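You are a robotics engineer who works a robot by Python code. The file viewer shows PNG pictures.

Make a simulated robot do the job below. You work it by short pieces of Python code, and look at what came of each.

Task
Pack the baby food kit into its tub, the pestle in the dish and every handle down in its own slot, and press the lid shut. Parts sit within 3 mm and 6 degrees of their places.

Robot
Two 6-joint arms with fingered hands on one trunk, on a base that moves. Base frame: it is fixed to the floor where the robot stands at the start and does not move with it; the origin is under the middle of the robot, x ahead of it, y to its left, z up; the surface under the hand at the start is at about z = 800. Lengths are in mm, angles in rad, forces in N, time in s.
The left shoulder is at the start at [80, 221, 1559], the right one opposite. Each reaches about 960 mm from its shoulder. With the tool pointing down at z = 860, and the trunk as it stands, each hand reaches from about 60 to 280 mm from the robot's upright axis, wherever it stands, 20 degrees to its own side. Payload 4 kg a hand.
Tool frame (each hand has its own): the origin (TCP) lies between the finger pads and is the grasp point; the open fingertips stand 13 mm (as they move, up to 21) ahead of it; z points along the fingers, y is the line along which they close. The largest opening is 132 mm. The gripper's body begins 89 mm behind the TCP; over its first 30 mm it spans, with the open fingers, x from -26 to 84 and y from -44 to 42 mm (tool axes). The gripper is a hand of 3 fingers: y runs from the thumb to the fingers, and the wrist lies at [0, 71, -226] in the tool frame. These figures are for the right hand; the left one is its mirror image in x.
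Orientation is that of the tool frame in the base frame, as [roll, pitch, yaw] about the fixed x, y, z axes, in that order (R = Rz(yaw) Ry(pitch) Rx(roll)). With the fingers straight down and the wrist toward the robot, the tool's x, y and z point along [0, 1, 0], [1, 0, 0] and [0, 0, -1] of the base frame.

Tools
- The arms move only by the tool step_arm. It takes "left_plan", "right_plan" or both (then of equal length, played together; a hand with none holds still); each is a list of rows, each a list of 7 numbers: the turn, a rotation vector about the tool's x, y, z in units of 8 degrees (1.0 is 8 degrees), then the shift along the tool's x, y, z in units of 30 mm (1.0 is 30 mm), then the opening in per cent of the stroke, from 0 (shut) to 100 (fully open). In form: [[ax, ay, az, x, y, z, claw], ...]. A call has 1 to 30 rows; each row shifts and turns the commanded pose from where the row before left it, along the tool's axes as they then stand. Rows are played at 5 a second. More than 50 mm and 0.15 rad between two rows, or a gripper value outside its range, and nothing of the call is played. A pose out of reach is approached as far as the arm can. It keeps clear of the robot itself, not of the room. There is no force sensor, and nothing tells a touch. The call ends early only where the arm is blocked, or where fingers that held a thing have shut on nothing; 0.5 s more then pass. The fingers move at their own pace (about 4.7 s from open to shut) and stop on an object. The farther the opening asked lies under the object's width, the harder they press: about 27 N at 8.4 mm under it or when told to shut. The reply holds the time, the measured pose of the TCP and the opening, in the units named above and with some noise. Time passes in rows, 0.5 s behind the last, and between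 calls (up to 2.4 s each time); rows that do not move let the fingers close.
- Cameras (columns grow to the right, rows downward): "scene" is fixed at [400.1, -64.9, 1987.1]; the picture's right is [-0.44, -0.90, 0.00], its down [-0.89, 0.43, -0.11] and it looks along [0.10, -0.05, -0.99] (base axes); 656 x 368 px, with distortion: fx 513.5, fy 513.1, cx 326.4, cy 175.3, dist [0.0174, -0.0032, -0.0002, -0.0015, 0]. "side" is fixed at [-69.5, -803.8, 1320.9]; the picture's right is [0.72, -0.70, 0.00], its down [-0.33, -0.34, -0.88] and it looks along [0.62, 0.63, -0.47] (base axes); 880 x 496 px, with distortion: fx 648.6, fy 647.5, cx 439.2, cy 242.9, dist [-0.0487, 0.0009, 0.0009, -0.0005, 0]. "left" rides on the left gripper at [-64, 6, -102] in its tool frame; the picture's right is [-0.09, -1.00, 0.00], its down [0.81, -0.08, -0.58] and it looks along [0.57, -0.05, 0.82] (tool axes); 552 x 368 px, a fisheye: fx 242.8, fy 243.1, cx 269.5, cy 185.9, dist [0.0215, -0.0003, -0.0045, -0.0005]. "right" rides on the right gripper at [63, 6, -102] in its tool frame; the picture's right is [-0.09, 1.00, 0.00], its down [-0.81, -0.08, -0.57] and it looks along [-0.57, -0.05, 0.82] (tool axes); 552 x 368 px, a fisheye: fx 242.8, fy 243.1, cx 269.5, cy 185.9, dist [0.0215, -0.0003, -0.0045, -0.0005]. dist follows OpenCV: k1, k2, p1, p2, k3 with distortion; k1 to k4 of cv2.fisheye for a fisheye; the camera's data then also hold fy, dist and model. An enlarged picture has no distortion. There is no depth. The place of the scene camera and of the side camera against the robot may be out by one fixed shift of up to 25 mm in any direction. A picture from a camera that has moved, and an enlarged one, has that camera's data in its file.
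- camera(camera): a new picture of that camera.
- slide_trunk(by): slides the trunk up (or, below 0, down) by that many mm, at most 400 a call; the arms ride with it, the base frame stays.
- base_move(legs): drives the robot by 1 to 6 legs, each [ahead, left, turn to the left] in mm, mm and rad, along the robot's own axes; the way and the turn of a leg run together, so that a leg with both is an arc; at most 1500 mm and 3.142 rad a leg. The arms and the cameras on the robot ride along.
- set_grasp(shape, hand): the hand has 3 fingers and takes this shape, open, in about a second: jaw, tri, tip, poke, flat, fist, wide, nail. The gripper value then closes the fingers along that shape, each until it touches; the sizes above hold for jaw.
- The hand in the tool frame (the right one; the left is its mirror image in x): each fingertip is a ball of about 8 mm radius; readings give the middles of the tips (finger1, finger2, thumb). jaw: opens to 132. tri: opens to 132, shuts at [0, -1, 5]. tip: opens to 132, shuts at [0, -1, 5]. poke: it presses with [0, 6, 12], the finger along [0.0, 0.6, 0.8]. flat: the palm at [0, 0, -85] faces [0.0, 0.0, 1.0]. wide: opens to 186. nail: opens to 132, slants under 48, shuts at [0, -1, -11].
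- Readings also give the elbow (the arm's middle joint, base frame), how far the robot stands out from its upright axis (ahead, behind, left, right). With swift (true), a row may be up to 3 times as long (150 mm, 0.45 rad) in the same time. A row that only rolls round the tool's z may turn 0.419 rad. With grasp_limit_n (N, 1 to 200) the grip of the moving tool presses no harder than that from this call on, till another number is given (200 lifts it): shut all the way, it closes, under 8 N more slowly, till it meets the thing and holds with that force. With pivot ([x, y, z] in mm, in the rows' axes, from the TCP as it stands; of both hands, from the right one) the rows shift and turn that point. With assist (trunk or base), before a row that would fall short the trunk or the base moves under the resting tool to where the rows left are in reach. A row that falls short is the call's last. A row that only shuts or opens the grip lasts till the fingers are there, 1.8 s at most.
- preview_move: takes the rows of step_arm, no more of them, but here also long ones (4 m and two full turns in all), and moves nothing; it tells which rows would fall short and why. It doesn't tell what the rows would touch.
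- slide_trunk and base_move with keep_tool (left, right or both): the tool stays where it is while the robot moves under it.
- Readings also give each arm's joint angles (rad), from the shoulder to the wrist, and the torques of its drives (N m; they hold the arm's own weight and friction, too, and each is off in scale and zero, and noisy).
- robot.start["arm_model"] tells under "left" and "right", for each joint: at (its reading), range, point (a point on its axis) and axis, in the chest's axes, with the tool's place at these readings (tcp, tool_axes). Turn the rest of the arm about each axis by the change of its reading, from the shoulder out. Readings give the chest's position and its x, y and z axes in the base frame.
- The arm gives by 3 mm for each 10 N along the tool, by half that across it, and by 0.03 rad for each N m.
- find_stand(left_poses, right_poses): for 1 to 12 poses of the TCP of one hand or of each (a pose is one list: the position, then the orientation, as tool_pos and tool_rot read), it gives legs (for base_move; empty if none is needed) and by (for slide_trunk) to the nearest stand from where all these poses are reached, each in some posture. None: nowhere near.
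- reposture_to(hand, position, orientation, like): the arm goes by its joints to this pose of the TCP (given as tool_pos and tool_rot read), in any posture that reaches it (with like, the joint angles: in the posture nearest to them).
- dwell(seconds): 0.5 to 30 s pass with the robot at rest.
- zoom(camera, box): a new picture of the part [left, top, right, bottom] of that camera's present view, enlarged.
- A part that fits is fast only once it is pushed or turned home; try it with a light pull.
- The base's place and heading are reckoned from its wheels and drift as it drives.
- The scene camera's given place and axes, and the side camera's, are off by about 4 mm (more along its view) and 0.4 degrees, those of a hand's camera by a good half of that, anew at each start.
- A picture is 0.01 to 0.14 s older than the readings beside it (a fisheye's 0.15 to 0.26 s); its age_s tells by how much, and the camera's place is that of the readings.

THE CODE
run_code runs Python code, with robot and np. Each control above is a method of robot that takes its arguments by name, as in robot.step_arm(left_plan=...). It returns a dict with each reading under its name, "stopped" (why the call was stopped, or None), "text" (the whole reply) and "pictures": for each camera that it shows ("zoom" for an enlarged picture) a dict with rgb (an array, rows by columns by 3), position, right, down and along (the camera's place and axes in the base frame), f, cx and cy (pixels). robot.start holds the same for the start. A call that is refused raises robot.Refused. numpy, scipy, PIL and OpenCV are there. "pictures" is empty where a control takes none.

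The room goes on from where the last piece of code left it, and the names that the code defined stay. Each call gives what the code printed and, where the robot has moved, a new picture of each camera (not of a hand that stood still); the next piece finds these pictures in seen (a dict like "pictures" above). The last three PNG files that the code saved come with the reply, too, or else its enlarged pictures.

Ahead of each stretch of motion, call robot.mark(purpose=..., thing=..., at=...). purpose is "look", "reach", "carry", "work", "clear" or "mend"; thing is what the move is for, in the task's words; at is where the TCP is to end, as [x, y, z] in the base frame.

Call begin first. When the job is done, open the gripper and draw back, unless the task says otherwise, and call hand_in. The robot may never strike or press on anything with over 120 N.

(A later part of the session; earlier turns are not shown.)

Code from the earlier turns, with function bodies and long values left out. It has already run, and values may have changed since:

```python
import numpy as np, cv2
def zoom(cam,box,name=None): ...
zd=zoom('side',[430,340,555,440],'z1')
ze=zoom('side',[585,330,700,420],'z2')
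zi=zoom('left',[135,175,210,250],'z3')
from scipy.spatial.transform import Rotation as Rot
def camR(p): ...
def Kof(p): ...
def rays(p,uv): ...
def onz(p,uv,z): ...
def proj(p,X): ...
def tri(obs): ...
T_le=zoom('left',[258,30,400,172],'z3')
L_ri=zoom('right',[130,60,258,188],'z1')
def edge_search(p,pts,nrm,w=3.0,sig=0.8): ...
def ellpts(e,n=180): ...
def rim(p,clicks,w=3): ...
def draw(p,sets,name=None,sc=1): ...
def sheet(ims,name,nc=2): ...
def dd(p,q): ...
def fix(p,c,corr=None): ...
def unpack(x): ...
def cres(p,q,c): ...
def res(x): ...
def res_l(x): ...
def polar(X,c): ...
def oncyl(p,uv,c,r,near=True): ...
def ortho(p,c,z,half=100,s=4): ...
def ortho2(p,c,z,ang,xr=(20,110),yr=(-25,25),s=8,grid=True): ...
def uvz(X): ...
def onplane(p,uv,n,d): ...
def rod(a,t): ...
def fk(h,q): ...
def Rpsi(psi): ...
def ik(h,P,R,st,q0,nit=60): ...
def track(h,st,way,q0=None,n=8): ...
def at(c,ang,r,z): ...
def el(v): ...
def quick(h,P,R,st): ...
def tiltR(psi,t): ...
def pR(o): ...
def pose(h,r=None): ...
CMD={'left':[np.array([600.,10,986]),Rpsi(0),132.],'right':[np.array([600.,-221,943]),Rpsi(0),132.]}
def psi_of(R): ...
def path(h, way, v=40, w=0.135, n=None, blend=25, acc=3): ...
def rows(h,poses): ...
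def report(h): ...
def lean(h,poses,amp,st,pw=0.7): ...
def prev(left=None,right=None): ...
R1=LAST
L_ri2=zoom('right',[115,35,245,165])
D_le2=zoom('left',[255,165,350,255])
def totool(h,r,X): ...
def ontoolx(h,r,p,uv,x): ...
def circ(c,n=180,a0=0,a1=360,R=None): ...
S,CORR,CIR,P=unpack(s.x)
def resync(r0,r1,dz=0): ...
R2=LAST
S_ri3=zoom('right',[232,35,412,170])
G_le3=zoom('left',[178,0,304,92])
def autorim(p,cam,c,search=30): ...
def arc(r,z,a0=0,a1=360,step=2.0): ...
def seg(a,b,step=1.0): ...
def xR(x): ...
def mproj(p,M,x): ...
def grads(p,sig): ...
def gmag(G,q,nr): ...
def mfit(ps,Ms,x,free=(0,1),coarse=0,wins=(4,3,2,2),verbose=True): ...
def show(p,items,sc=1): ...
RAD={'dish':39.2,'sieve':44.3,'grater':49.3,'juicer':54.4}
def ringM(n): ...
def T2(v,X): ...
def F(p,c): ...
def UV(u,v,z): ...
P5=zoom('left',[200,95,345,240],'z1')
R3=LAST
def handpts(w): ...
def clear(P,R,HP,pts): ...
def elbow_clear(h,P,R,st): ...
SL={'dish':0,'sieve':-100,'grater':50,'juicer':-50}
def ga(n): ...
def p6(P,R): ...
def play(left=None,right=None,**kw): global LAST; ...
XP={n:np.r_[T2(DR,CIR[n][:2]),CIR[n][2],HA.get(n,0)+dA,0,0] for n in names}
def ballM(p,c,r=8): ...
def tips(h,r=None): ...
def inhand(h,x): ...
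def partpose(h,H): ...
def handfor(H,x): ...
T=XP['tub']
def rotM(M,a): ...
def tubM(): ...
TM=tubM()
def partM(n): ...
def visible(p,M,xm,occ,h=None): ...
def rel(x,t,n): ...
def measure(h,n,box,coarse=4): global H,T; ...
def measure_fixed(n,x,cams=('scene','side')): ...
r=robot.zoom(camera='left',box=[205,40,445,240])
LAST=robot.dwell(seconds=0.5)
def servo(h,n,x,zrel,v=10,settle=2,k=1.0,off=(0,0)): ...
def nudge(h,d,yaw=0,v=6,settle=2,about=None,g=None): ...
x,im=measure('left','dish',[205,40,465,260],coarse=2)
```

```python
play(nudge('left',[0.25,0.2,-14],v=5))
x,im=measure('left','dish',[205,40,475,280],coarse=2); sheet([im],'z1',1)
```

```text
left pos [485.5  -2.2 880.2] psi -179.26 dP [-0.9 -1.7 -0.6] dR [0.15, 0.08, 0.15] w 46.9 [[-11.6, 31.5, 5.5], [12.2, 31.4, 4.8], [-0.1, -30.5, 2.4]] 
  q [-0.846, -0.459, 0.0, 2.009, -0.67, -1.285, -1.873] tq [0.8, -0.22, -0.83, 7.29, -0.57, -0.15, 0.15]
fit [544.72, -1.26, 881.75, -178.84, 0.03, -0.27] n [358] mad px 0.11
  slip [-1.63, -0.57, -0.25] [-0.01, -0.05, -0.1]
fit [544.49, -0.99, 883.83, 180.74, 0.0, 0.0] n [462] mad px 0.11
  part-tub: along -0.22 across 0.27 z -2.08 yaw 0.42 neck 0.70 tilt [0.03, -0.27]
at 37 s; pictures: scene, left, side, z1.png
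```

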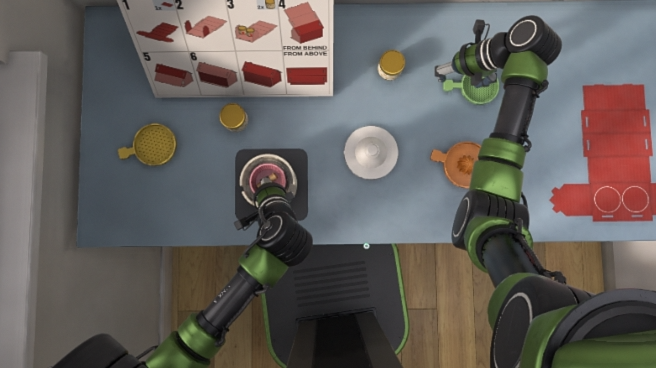

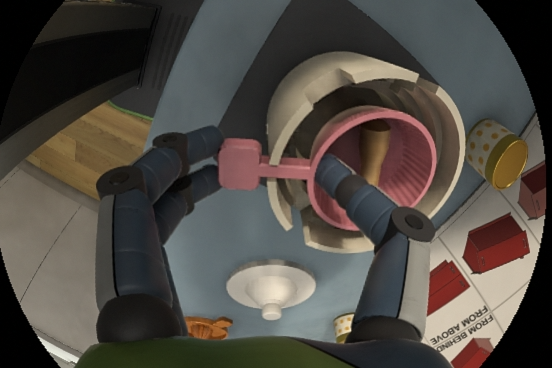

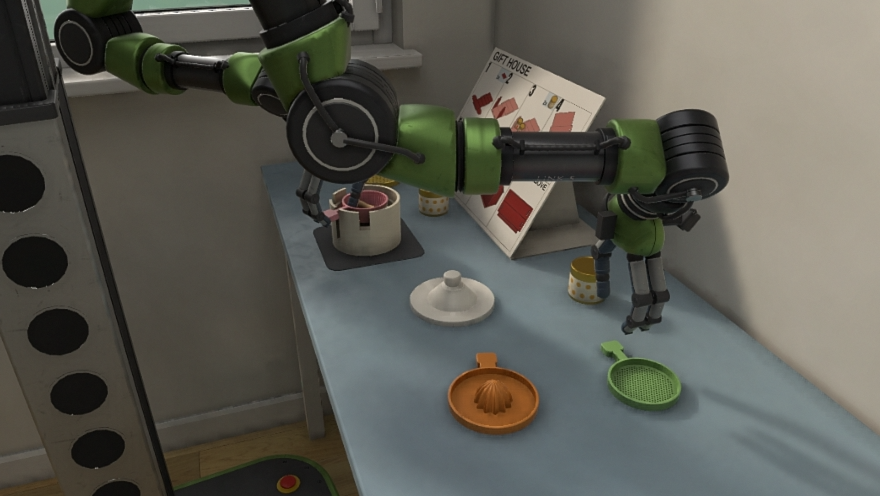

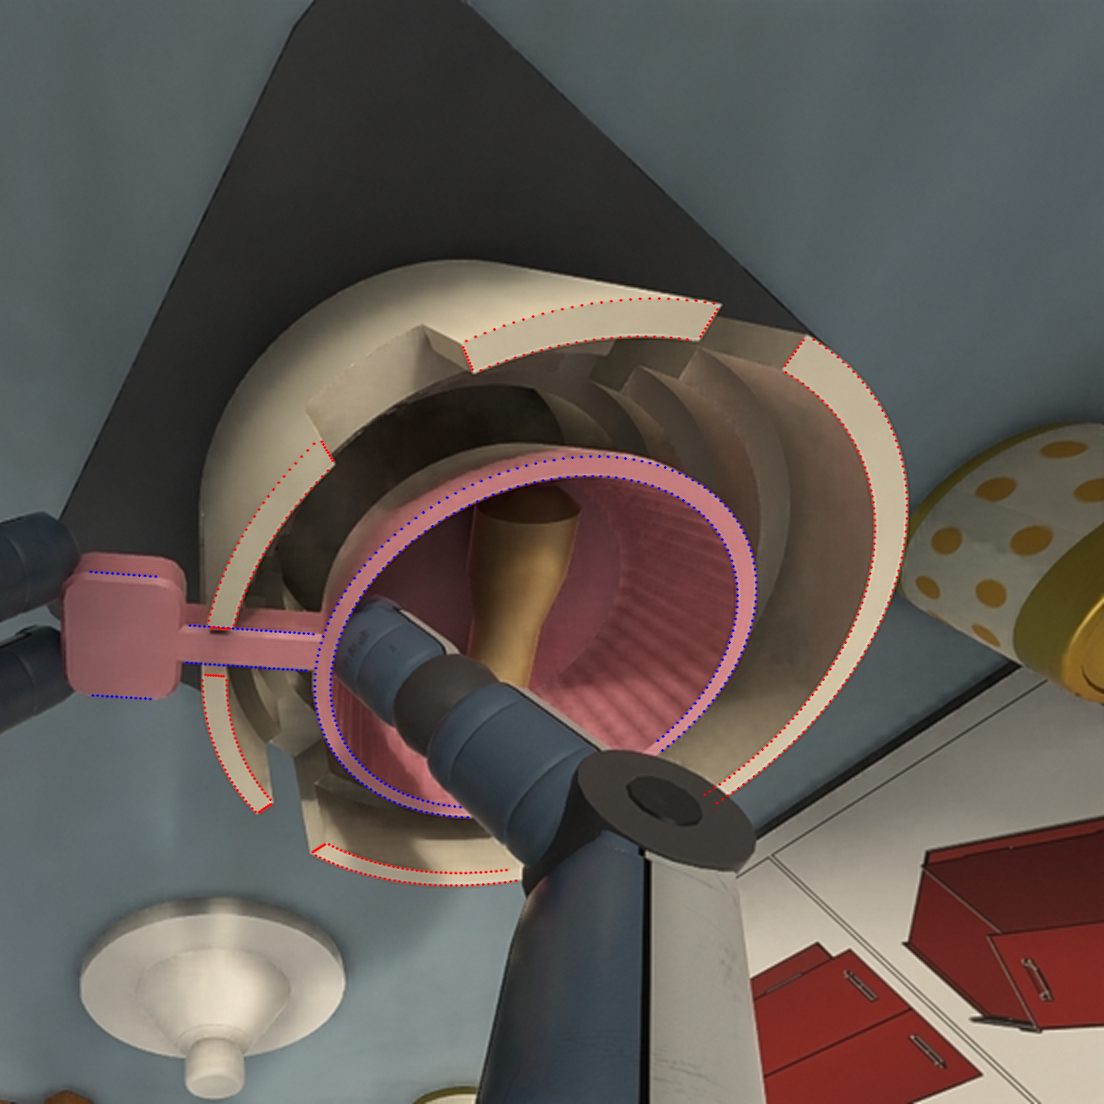

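```python
play(nudge('left',[0,0.5,-44],yaw=-0.3,v=8))
Q=zoom('left',[195,30,500,310],'z1')
Qs=zoom('side',[305,175,410,262],'z2'); Qc=zoom('scene',[228,140,310,225],'z3')
xx=x.copy(); xx[2]-=44
p=F(Q,'left'); t=mfit([p],visible(p,TM,T,None,'left'),T,free=(0,1,2,3),coarse=2); y=mfit([p],visible(p,partM('dish'),xx,None,'left'),xx,free=(0,1,2,3),coarse=2); rel(y,t,'dish')
sheet([show(p,[(partM('dish'),y),(TM,t)],2)],'z1',1)
```

```text
left pos [486.9  -0.  837.1] psi -179.72 dP [ 0.5 -0.   0.3] dR [0.27, 0.19, -0.01] w 46.9 [[-11.6, 31.5, 5.5], [12.2, 31.4, 4.8], [-0.1, -30.5, 2.4]] 
  q [-0.843, -0.435, 0.0, 1.864, -0.695, -1.187, -1.803] tq [0.69, 0.33, -1.09, 7.76, -0.54, 0.11, 0.17]
fit [545.97, -1.19, 883.23, 180.73, 0.0, 0.0] n [448] mad px 0.2
fit [544.62, -1.51, 839.15, -179.72, 0.03, -0.27] n [246] mad px 0.39
  part-tub: along 1.35 across 0.30 z -44.08 yaw -0.45 neck -0.16 tilt [0.03, -0.27]
at 39 s; pictures: scene, left, side, z2.png, z3.png, z1.png
```

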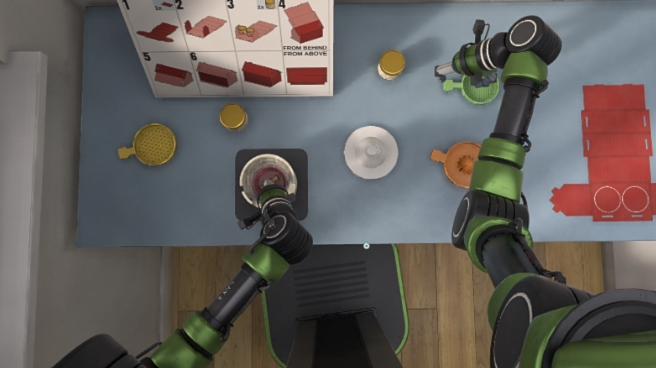

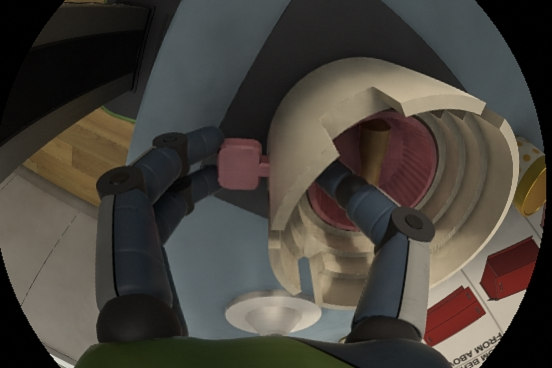

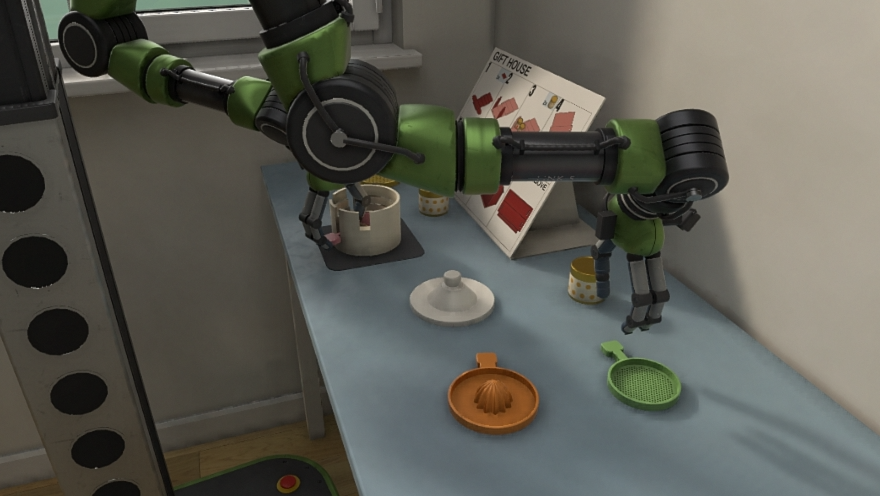

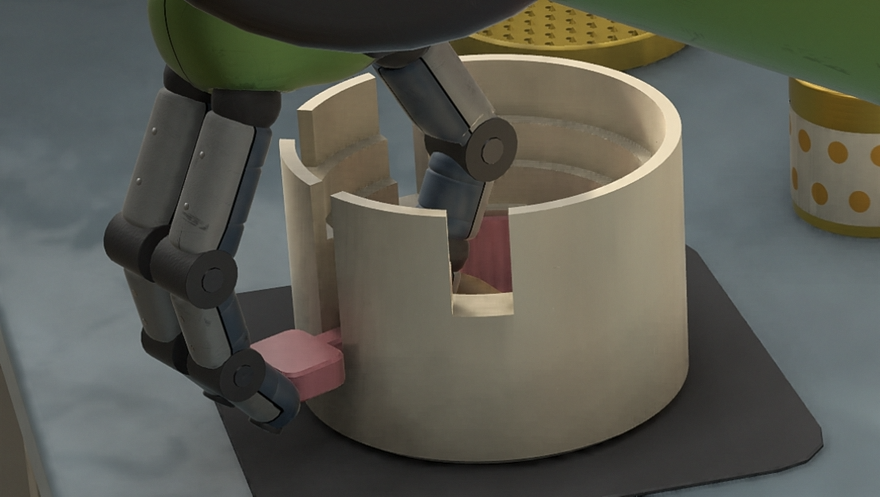

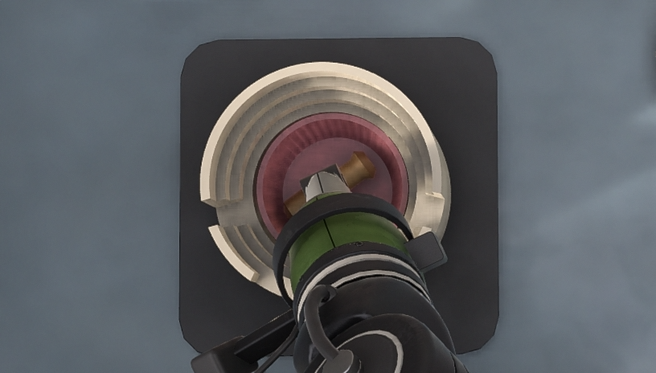

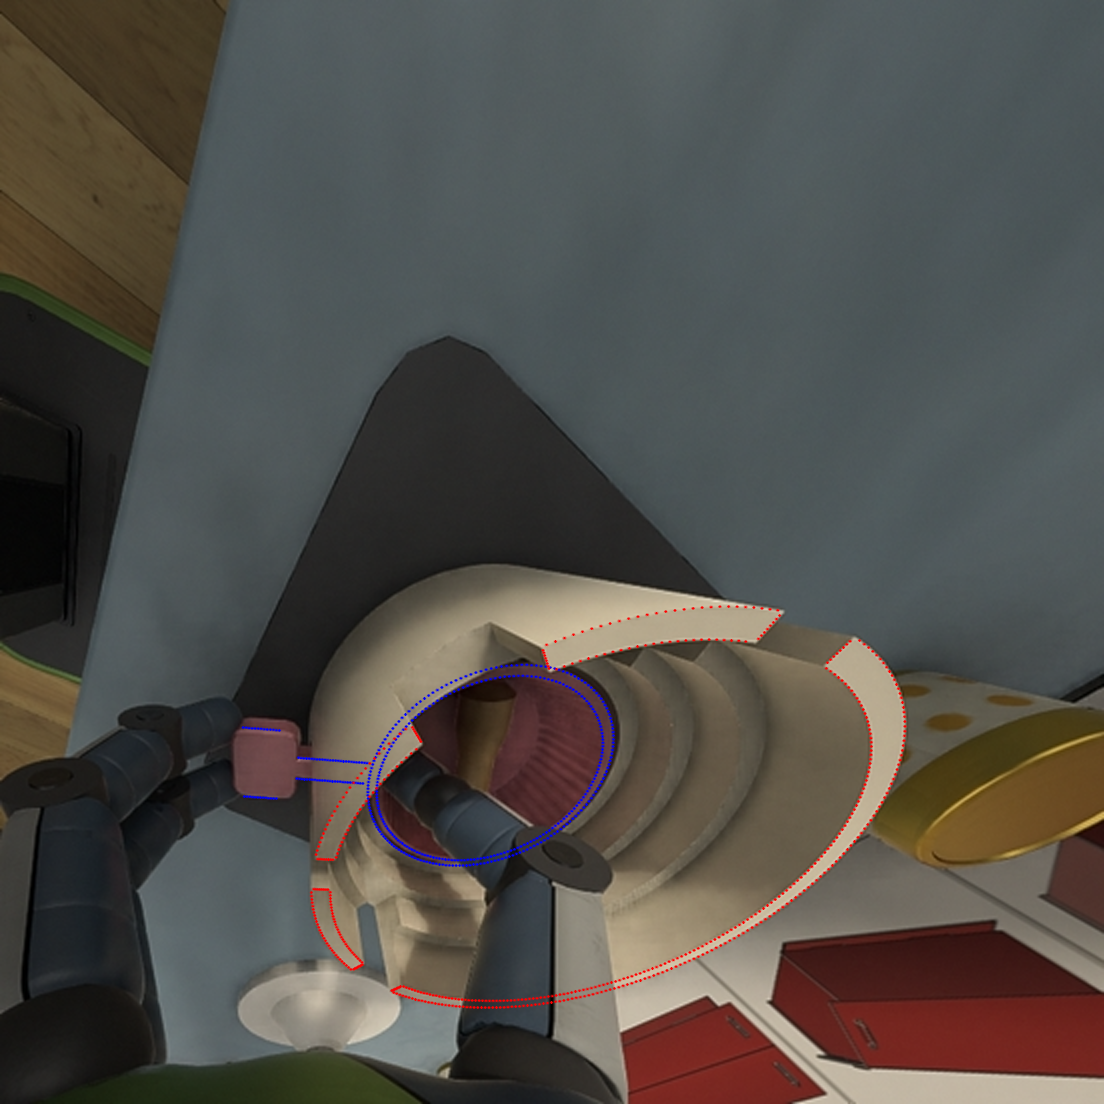

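```python
Pc,Rc,g=CMD['left']
robot.mark(purpose='clear',thing='dish',at=(Pc+[0,0,80]).tolist())
play([(Pc+[0,0,-.8],Rc,g),(Pc+[0,0,-.8],Rc,57)])
xg=XP['grater']
def gripR(x,o=-180,t=2.7): return Rpsi(x[3]+o)@rod([1,0,0],np.radians(-t))
Rg=gripR(xg); print('thumb, finger heights',(Rg@[0,-30,3.8])[2],(Rg@[0,29,5])[2])
Pg=at(xg,xg[3],65.4,814.5)
Pc,Rc,g=CMD['left']
pl=path('left',[(Pc+[0,0,92],Rc,57),(np.array([640,170,915.]),Rpsi(-130),54),(Pg+[0,0,24],Rg,52)],v=32,w=.13,blend=28)
print([ (p[0].round(0).tolist()) for p in pl[:9]])
robot.mark(purpose='reach',thing='grater',at=Pg.tolist())
play(pl+[pl[-1]]*2)
Qc=F(zoom('scene',[228,140,310,225]),'scene'); Qs=F(zoom('side',[305,175,410,262]),'side')
t=mfit([Qc,Qs],TM,XP['tub'],free=(0,1,2,3))
PM=partM('dish'); tabM=PM[PM[:,0]>66]
y=mfit([Qc,Qs],[PM,tabM],t+[0,0,-46.5,0,0,0],free=(0,1,2,3),coarse=1.5); rel(y,t,'dish')
sheet([show(Qc,[],2),show(Qs,[(tabM,y)],2)],'z1',1)
```

```text
left pos [487.   -0.2 836.3] psi -179.72 dP [ 0.6 -0.2  0.3] dR [0.27, 0.19, -0.01] w 55.9 [[-12.3, 35.9, 5.4], [11.4, 35.7, 5.2], [0.1, -36.2, 3.9]] 
  q [-0.846, -0.435, 0.0, 1.861, -0.696, -1.185, -1.799] tq [0.71, -0.16, -1.24, 6.87, -0.59, -0.32, 0.04]
thumb, finger heights -5.208975046144766 -3.6283623042302127
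[[486.0, 0.0, 846.0], [486.0, 0.0, 867.0], [486.0, 0.0, 898.0], [491.0, 5.0, 921.0], [507.0, 23.0, 926.0], [528.0, 46.0, 924.0], [549.0, 69.0, 923.0], [569.0, 92.0, 921.0], [590.0, 115.0, 919.0]]
left pos [753.6 274.1 838.1] psi -99.16 dP [-0.7  0.8 -0.4] dR [0.17, 0.15, 0.14] w 53.6 [[-11.9, 34.3, 4.4], [12.2, 33.9, 5.5], [0.1, -36.2, 3.9]] 
  q [0.358, 0.115, 0.0, 1.367, -0.649, -1.37, -1.693] tq [2.04, 11.22, -1.24, 6.91, -0.66, -0.27, 0.15]
fit [543.81, 1.07, 884.12, 180.74, 0.0, 0.0] n [522, 545] mad px 0.2
fit [544.38, -0.03, 836.61, 180.87, 0.0, 0.0] n [409, 26] mad px 0.4
  part-tub: along -0.56 across 1.11 z -47.51 yaw 0.13 neck 1.24 tilt [0.0, 0.0]
at 44 s; pictures: scene, left, side, z1.png
```

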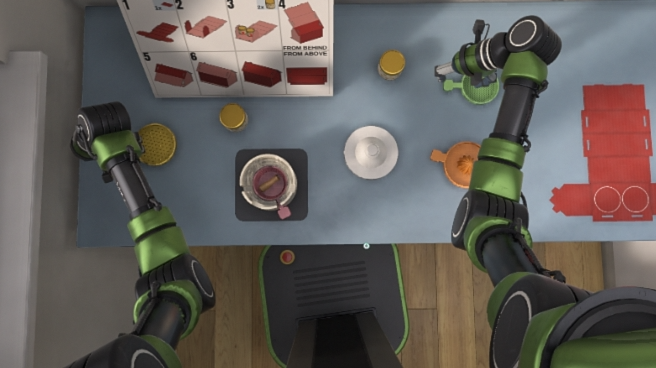

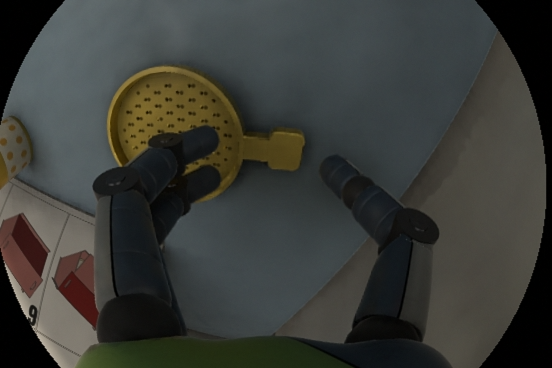

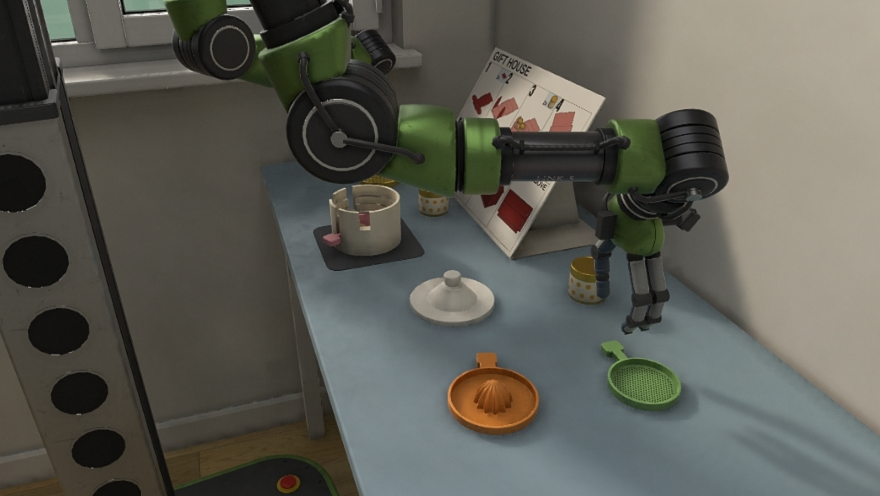

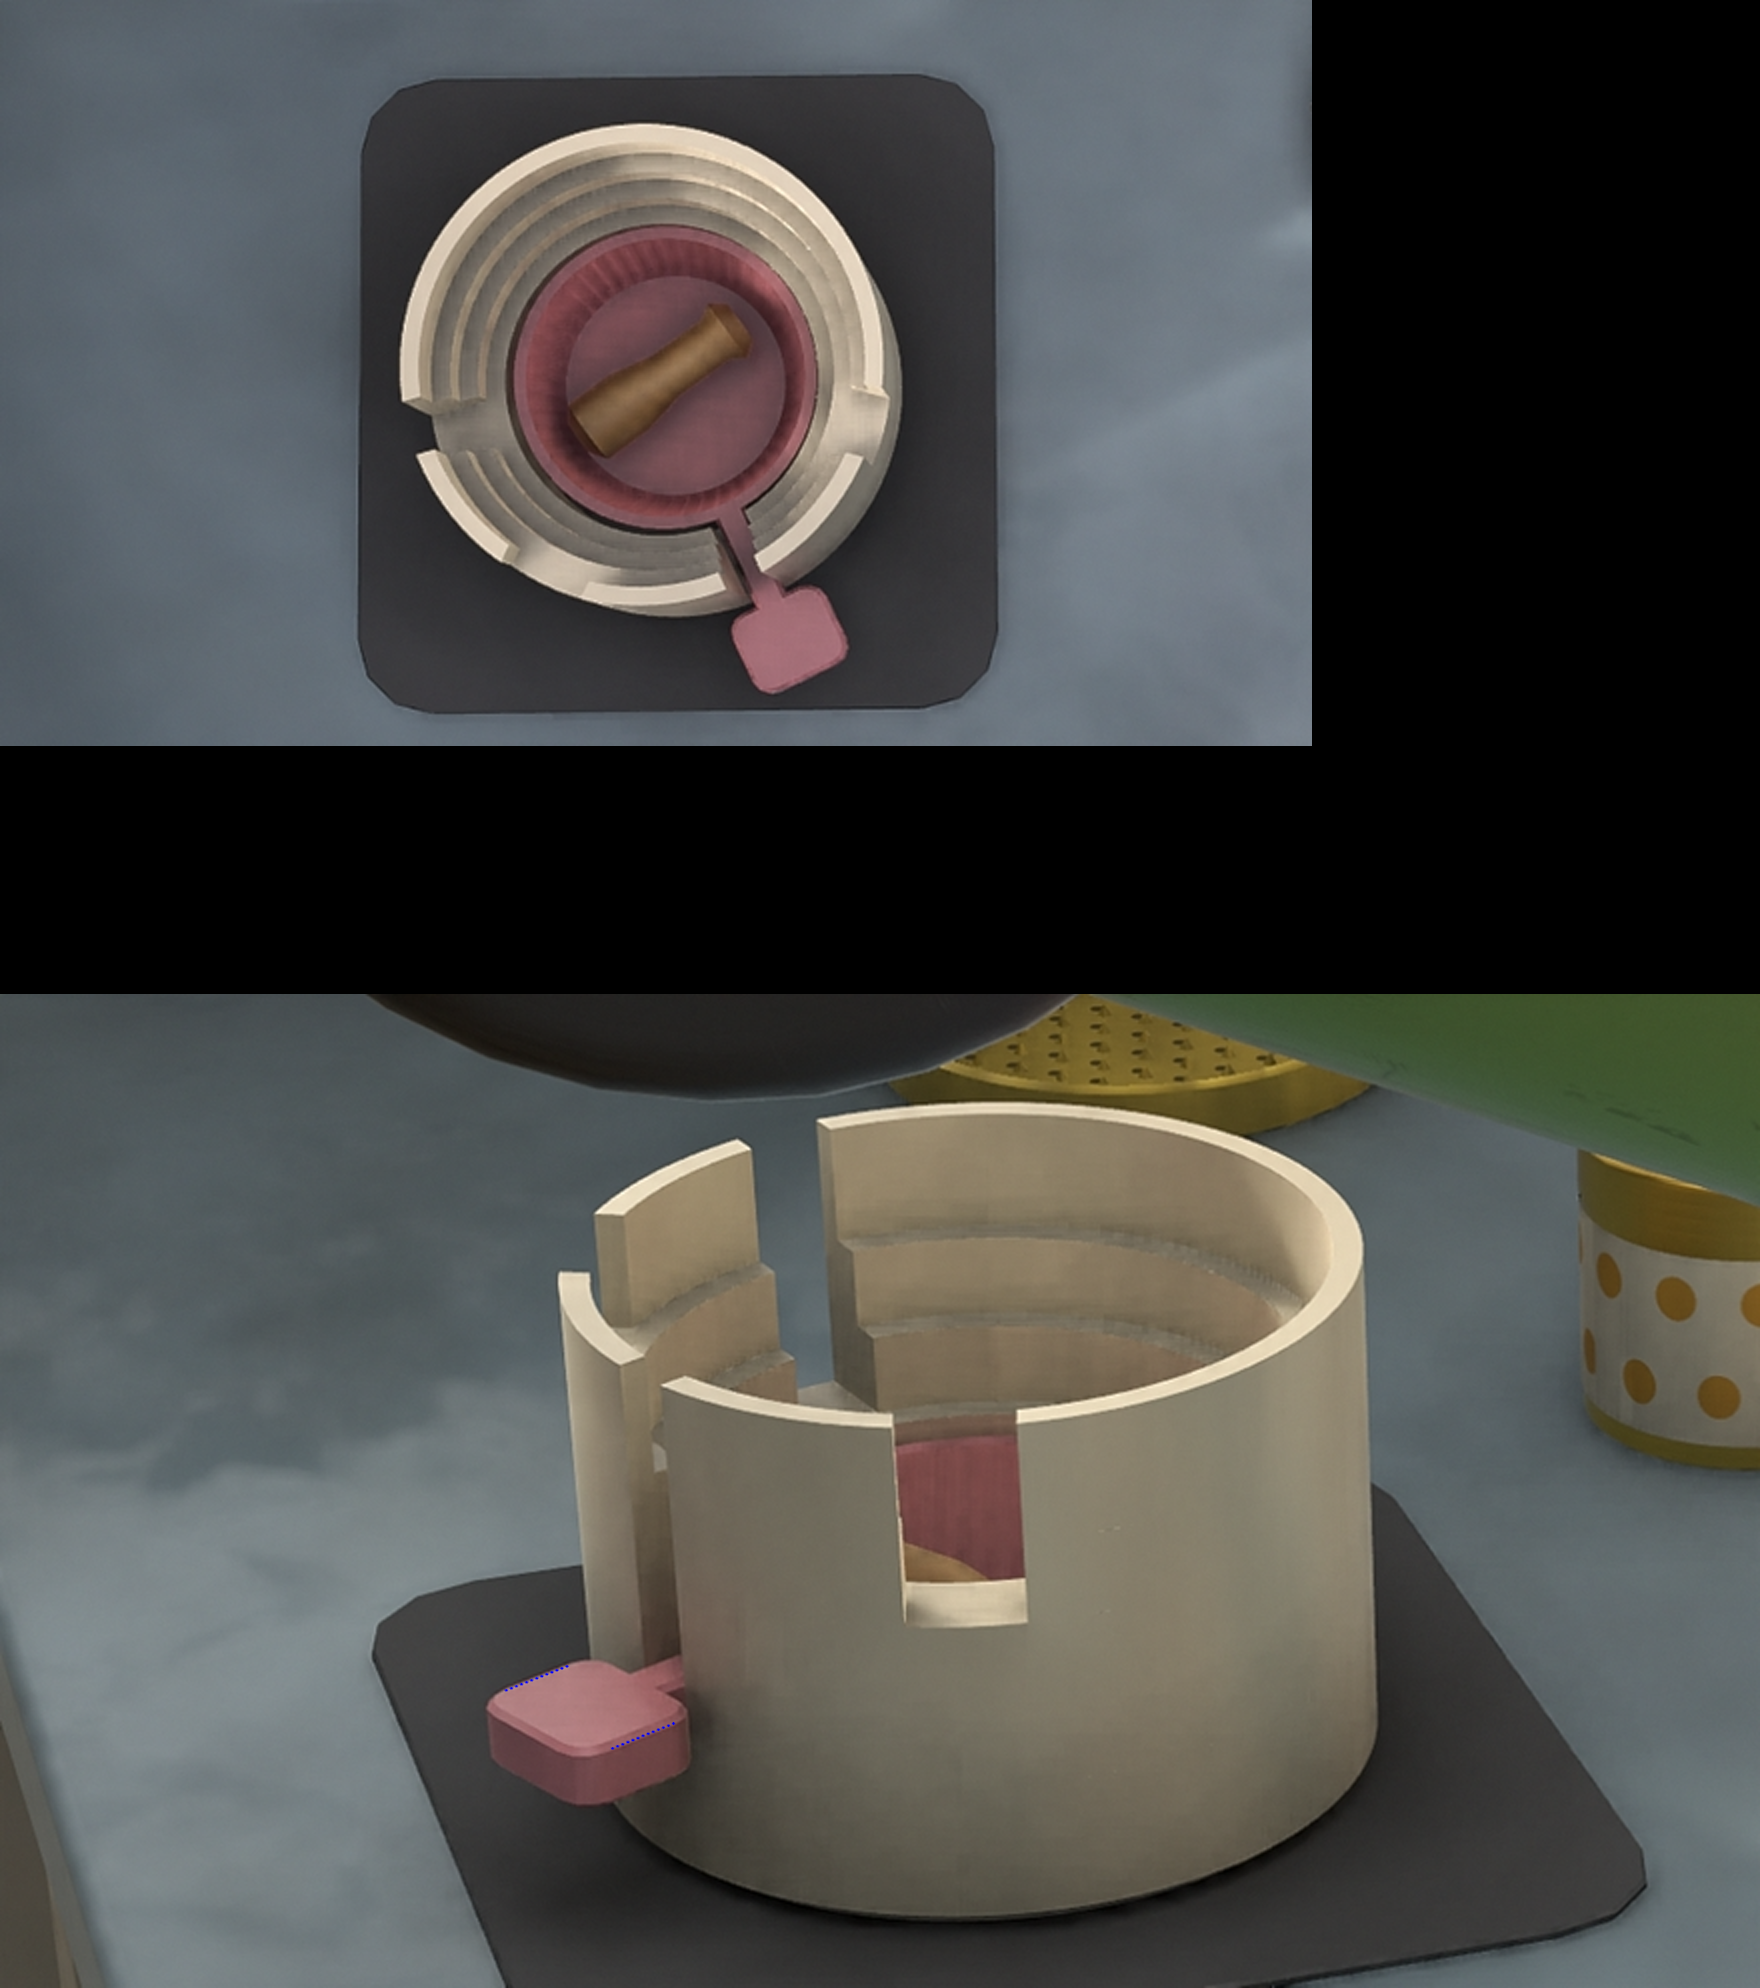

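```python
S9=zoom('right',[232,35,412,170]); G9=zoom('left',[100,55,315,215])
CT={}
for h,prs in [('right',[(robot.start,L_ri),(R1,L_ri2),(R2,S_ri3),(LAST,S9)]),('left',[(robot.start,T_le),(R1,D_le2),(R2,G_le3),(R3,P5),(LAST,G9)])]:
    o=np.array([totool(h,r,p['position']) for r,p in prs]); print(h,o.round(1).tolist())
    CT[h]=(np.mean([totool(h,r,F(p,h)['position']) for r,p in prs],0),Rot.from_matrix([pose(h,r)[1].T@camR(F(p,h)) for r,p in prs]).mean().as_matrix()); print(CT[h][0])
def campose(h,p): R=camR(p)@CT[h][1].T; return p['position']-R@CT[h][0],R
ims=[]
for h,n,q in [('right','sieve',S9),('left','grater',G9)]:
    p=F(q,h); x=mfit([p],visible(p,partM(n),XP[n],None,h),XP[n],free=(0,1,2,3),coarse=3); XP[n]=x
    fl=mfit([p],visible(p,arc(RAD[n]-3,0,120,250),x,None,h),x+[0,0,-9,0,0,0],free=(2,)); print('floor',fl[2]-x[2], campose(h,p)[0]-CMD[h][0])
    ims.append(show(p,[(partM(n),x),(arc(RAD[n]-3,-9),x)],2))
sheet(ims,'z1')
for p,c,n,a in [(ze,'side','sieve',(-10,80)),(zd,'side','juicer',(0,90)),(zi,'left','grater',(30,110))]:
    x0=np.r_[CIR[n][:3],0,0,0]; fl=mfit([fix(p,c)],arc(RAD[n]-3,0,*a),x0+[0,0,-9,0,0,0],free=(2,),wins=(6,4,3)); print(n,fl[2]-x0[2])
```

```text
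right [[62.2, 5.3, -101.9], [63.3, 5.2, -102.1], [62.9, 6.2, -102.1], [63.2, 6.5, -103.0]]
[ 64.    4.5 -99.9]
left [[-65.3, 5.2, -102.4], [-63.9, 7.0, -101.2], [-64.0, 5.9, -101.0], [-63.0, 6.9, -101.3], [-63.6, 8.0, -101.8]]
[ -63.9    6.5 -104.2]
fit [549.67, -544.22, 810.24, 63.65, 0.0, 0.0] n [343] mad px 0.21
fit [549.67, -544.22, 800.37, 63.65, 0.0, 0.0] n [46] mad px 0.8
floor -9.87289174386558 [ 0.3 -0.4  0.6]
fit [746.32, 206.42, 810.15, 80.53, 0.0, 0.0] n [287] mad px 0.21
fit [746.32, 206.42, 800.69, 80.53, 0.0, 0.0] n [39] mad px 0.58
floor -9.461341980742532 [-0.7 -0.8 -0.2]
fit [544.16, -545.84, 801.26, 0.0, 0.0, 0.0] n [44] mad px 0.2
sieve -8.783055290593893
fit [388.86, -432.78, 800.93, 0.0, 0.0, 0.0] n [43] mad px 0.2
juicer -8.945318060337286
fit [743.92, 206.06, 801.99, 0.0, 0.0, 0.0] n [40] mad px 0.21
grater -8.953658145205395
at 44 s; pictures: none, as the robot has not moved
```

```python
xs=XP['sieve']; Rg=gripR(xs); Pg=at(xs,xs[3],62.7,xs[2]+2.8)
err=campose('right',F(S9,'right'))[0]-CMD['right'][0]
robot.mark(purpose='reach',thing='sieve',at=Pg.tolist())
pl=path('right',[(Pg-err,Rg,56)],v=16,acc=3)
play(right=pl+[pl[-1]]*2,grasp_limit_n=12)
def look(h,n,box,x0=None,free=(0,1,2,3),coarse=3):
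    p=F(zoom(h,box),h); x0=XP[n] if x0 is None else x0; M=visible(p,partM(n),x0,None,h); x=mfit([p],M,x0,free=free,coarse=coarse,wins=(5,4,3,2,2)); P,R=campose(h,p)
    print('  tcp in part frame',xR(x).T@(P-x[:3]),'tips',((np.array(LAST[h+'_fingertips'])@R.T+P-x[:3])@xR(x)).round(1).tolist())
    sheet([show(p,[(M,x)],2)],'z1',1); return x,p
x,p=look('right','sieve',[180,60,470,270])
Qs=zoom('side',[580,310,700,420],'z2')
```

```text
right pos [ 576.9 -486.4  815.4] psi -116.35 dP [-0.3  1.2  3. ] dR [0.1, 0.01, -0.01] w 55.9 [[12.6, 36.0, 5.5], [-11.6, 36.1, 4.8], [-0.4, -36.8, 3.7]] 
  q [0.421, 0.295, 0.0, 1.056, 0.628, -1.552, 1.232] tq [0.05, 11.25, 1.34, 2.51, 0.27, 0.12, -0.15]
fit [548.87, -545.65, 810.0, 63.77, 0.0, 0.0] n [329] mad px 0.39
  tcp in part frame [63.7  0.5  5.3] tips [[27.5, -12.0, 1.4], [27.5, 12.2, 2.2], [100.3, 0.9, 0.0]]
at 46 s; pictures: scene, right, side, z1.png, z2.png
```

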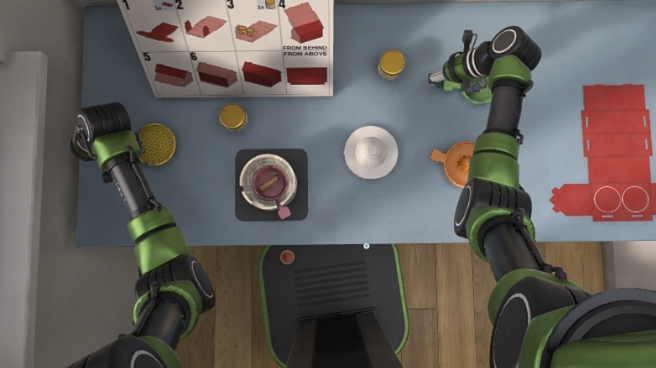

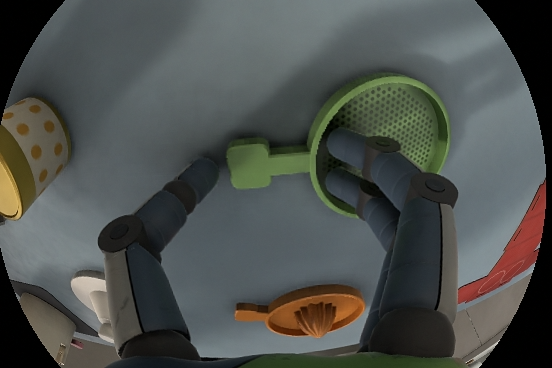

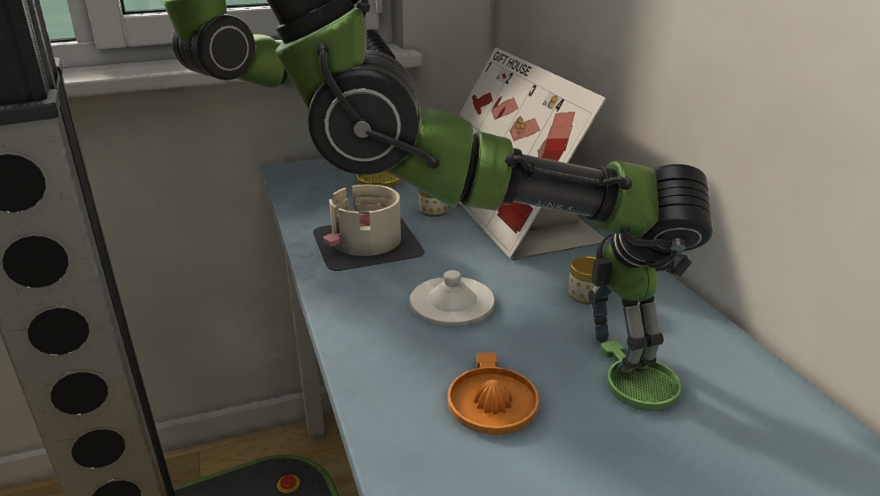

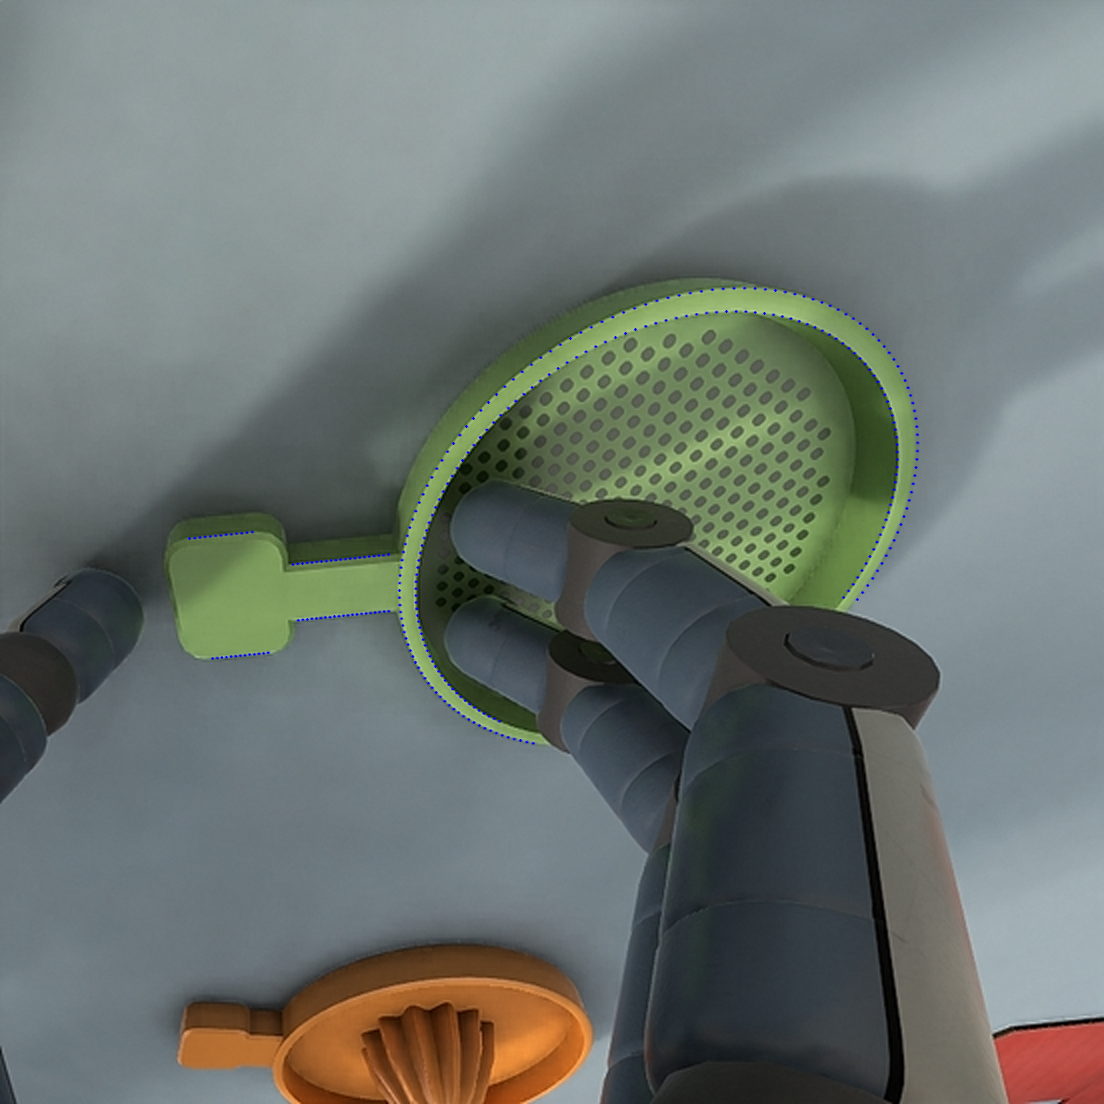

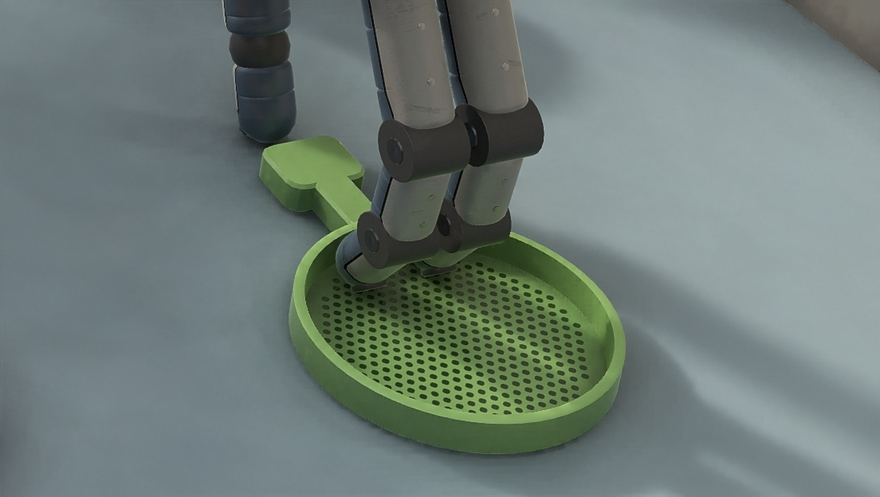

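```python
XP['sieve']=x
Pc,Rc,g=CMD['right']; piv=Pc+Rc@[0,33,5]; Rn=Rc@rod([1,0,0],np.radians(-1.8)); Pn=piv-Rn@[0,33,5]+[0,0,1.8]-xR(x)@[0.8,0.3,0]
play(right=[(Pn,Rn,52),(Pn,Rn,25)],grasp_limit_n=12)
x,p=look('right','sieve',[180,60,470,270],free=range(6))
Qs=zoom('side',[580,310,700,420],'z2')
```

```text
right pos [ 577.1 -487.7  814.9] psi -116.12 dP [-0.   0.7  1.7] dR [0.3, -0.02, 0.22] w 46.4 [[11.3, 29.8, 4.4], [-11.9, 30.3, 3.8], [-0.7, -29.6, 3.3]] 
  q [0.408, 0.288, 0.0, 1.072, 0.602, -1.543, 1.246] tq [0.14, 10.83, 1.69, 4.3, -0.13, 0.01, -0.05]
fit [550.12, -544.06, 811.93, 63.66, -0.02, 0.39] n [285] mad px 0.21
  tcp in part frame [62.9  0.4  4.3] tips [[32.9, -11.0, 2.0], [32.3, 12.2, 2.6], [92.2, 1.2, -1.1]]
at 47 s; pictures: scene, right, side, z1.png, z2.png
```

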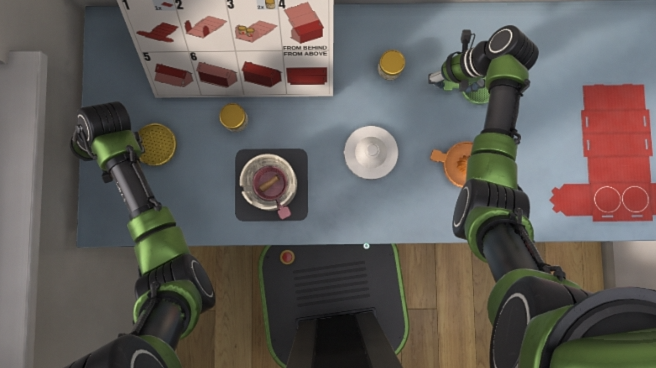

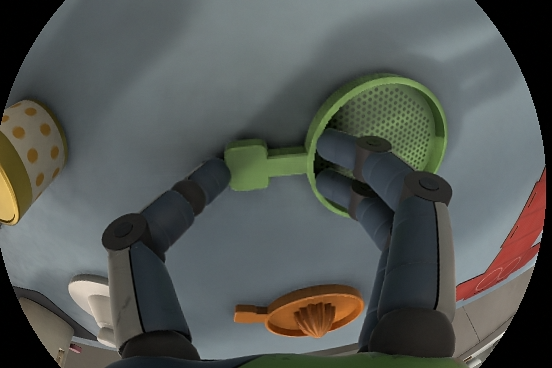

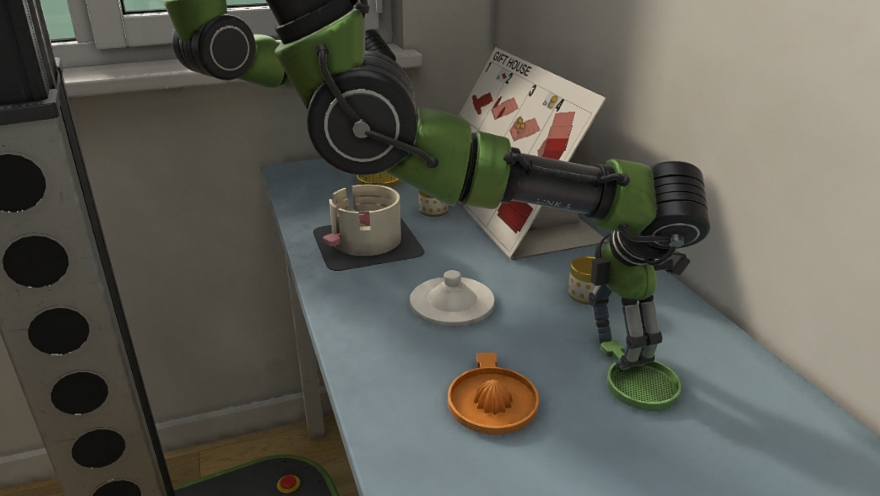

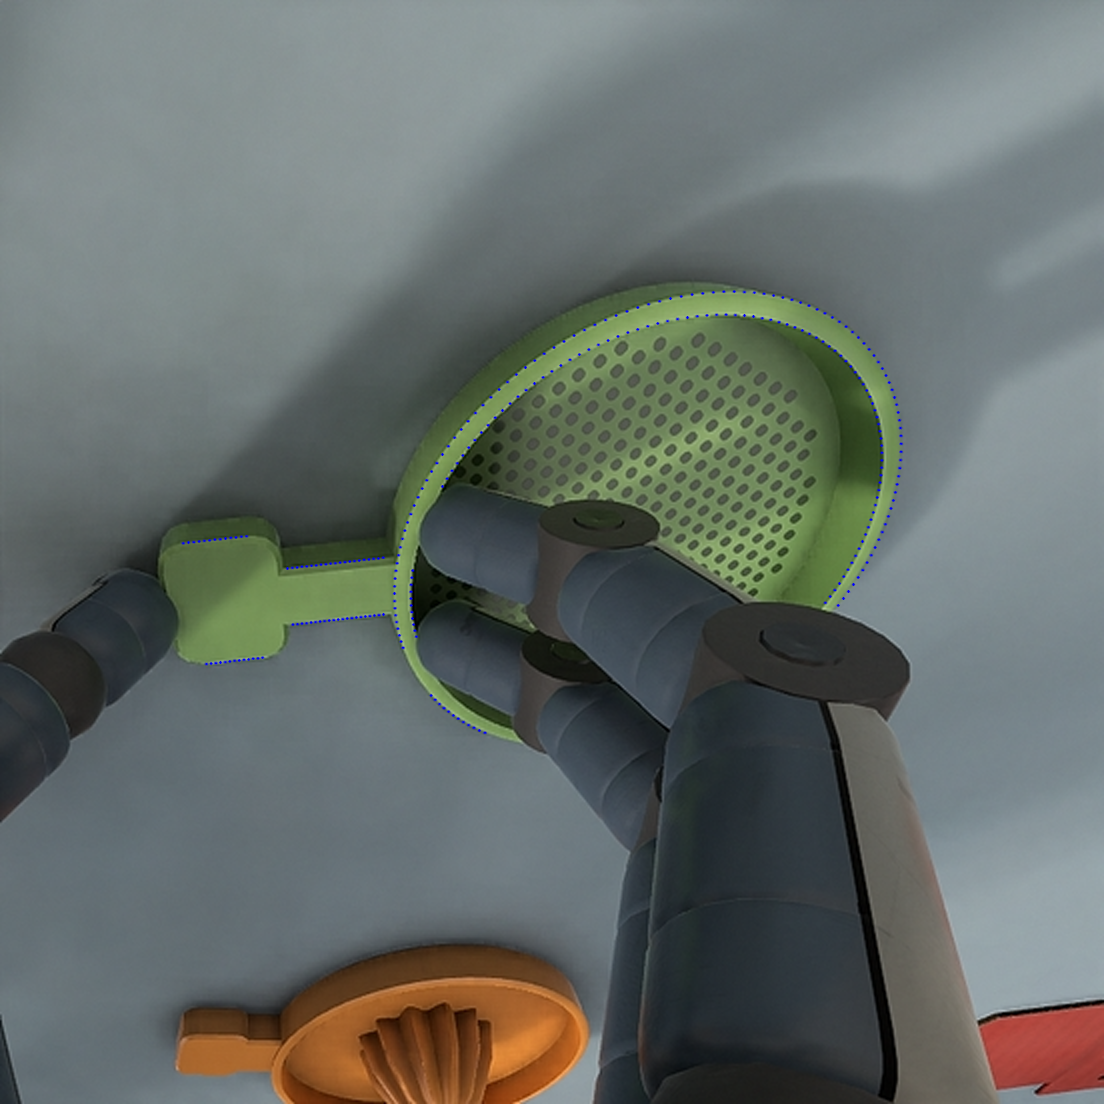

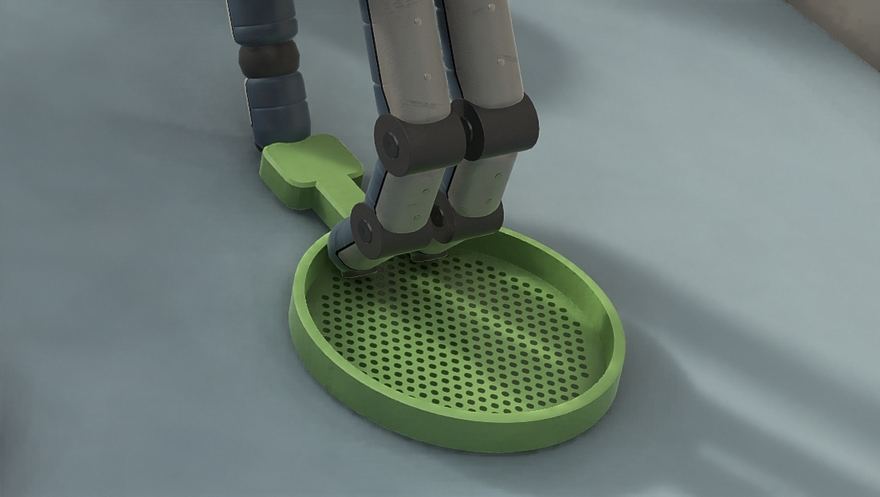

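```python
def inhand_c(h,p,x): P,R=campose(h,p); return R.T@(x[:3]-P),R.T@xR(x)
H=inhand_c('right',p,x); T=XP['tub'].copy()
P1,R1_=handfor(H,np.r_[T[:2],T[2]+10,T[3]+SL['sieve'],0,0])
robot.mark(purpose='carry',thing='sieve',at=[P1[0],P1[1],856])
play(right=nudge('right',[0,0,28],v=10,settle=1))
x,p=look('right','sieve',[180,60,470,270],x0=partpose('right',H),free=range(6))
```

```text
right pos [ 577.9 -489.   841.9] psi -116.18 dP [ 0.8 -0.6  0.7] dR [-0.0, 0.13, 0.16] w 44.8 [[11.9, 29.7, 4.8], [-11.9, 30.3, 3.8], [-0.7, -29.6, 3.3]] 
  q [0.408, 0.262, 0.0, 1.19, 0.597, -1.616, 1.299] tq [-0.16, 12.1, 1.58, 4.94, 0.55, -0.29, -0.02]
fit [548.84, -545.8, 837.08, 63.69, 0.57, 1.28] n [291] mad px 0.2
  tcp in part frame [63.   0.5  4.7] tips [[33.0, -11.6, 2.5], [32.4, 12.3, 3.0], [92.2, 1.1, -0.9]]
at 48 s; pictures: scene, right, side, z1.png
```

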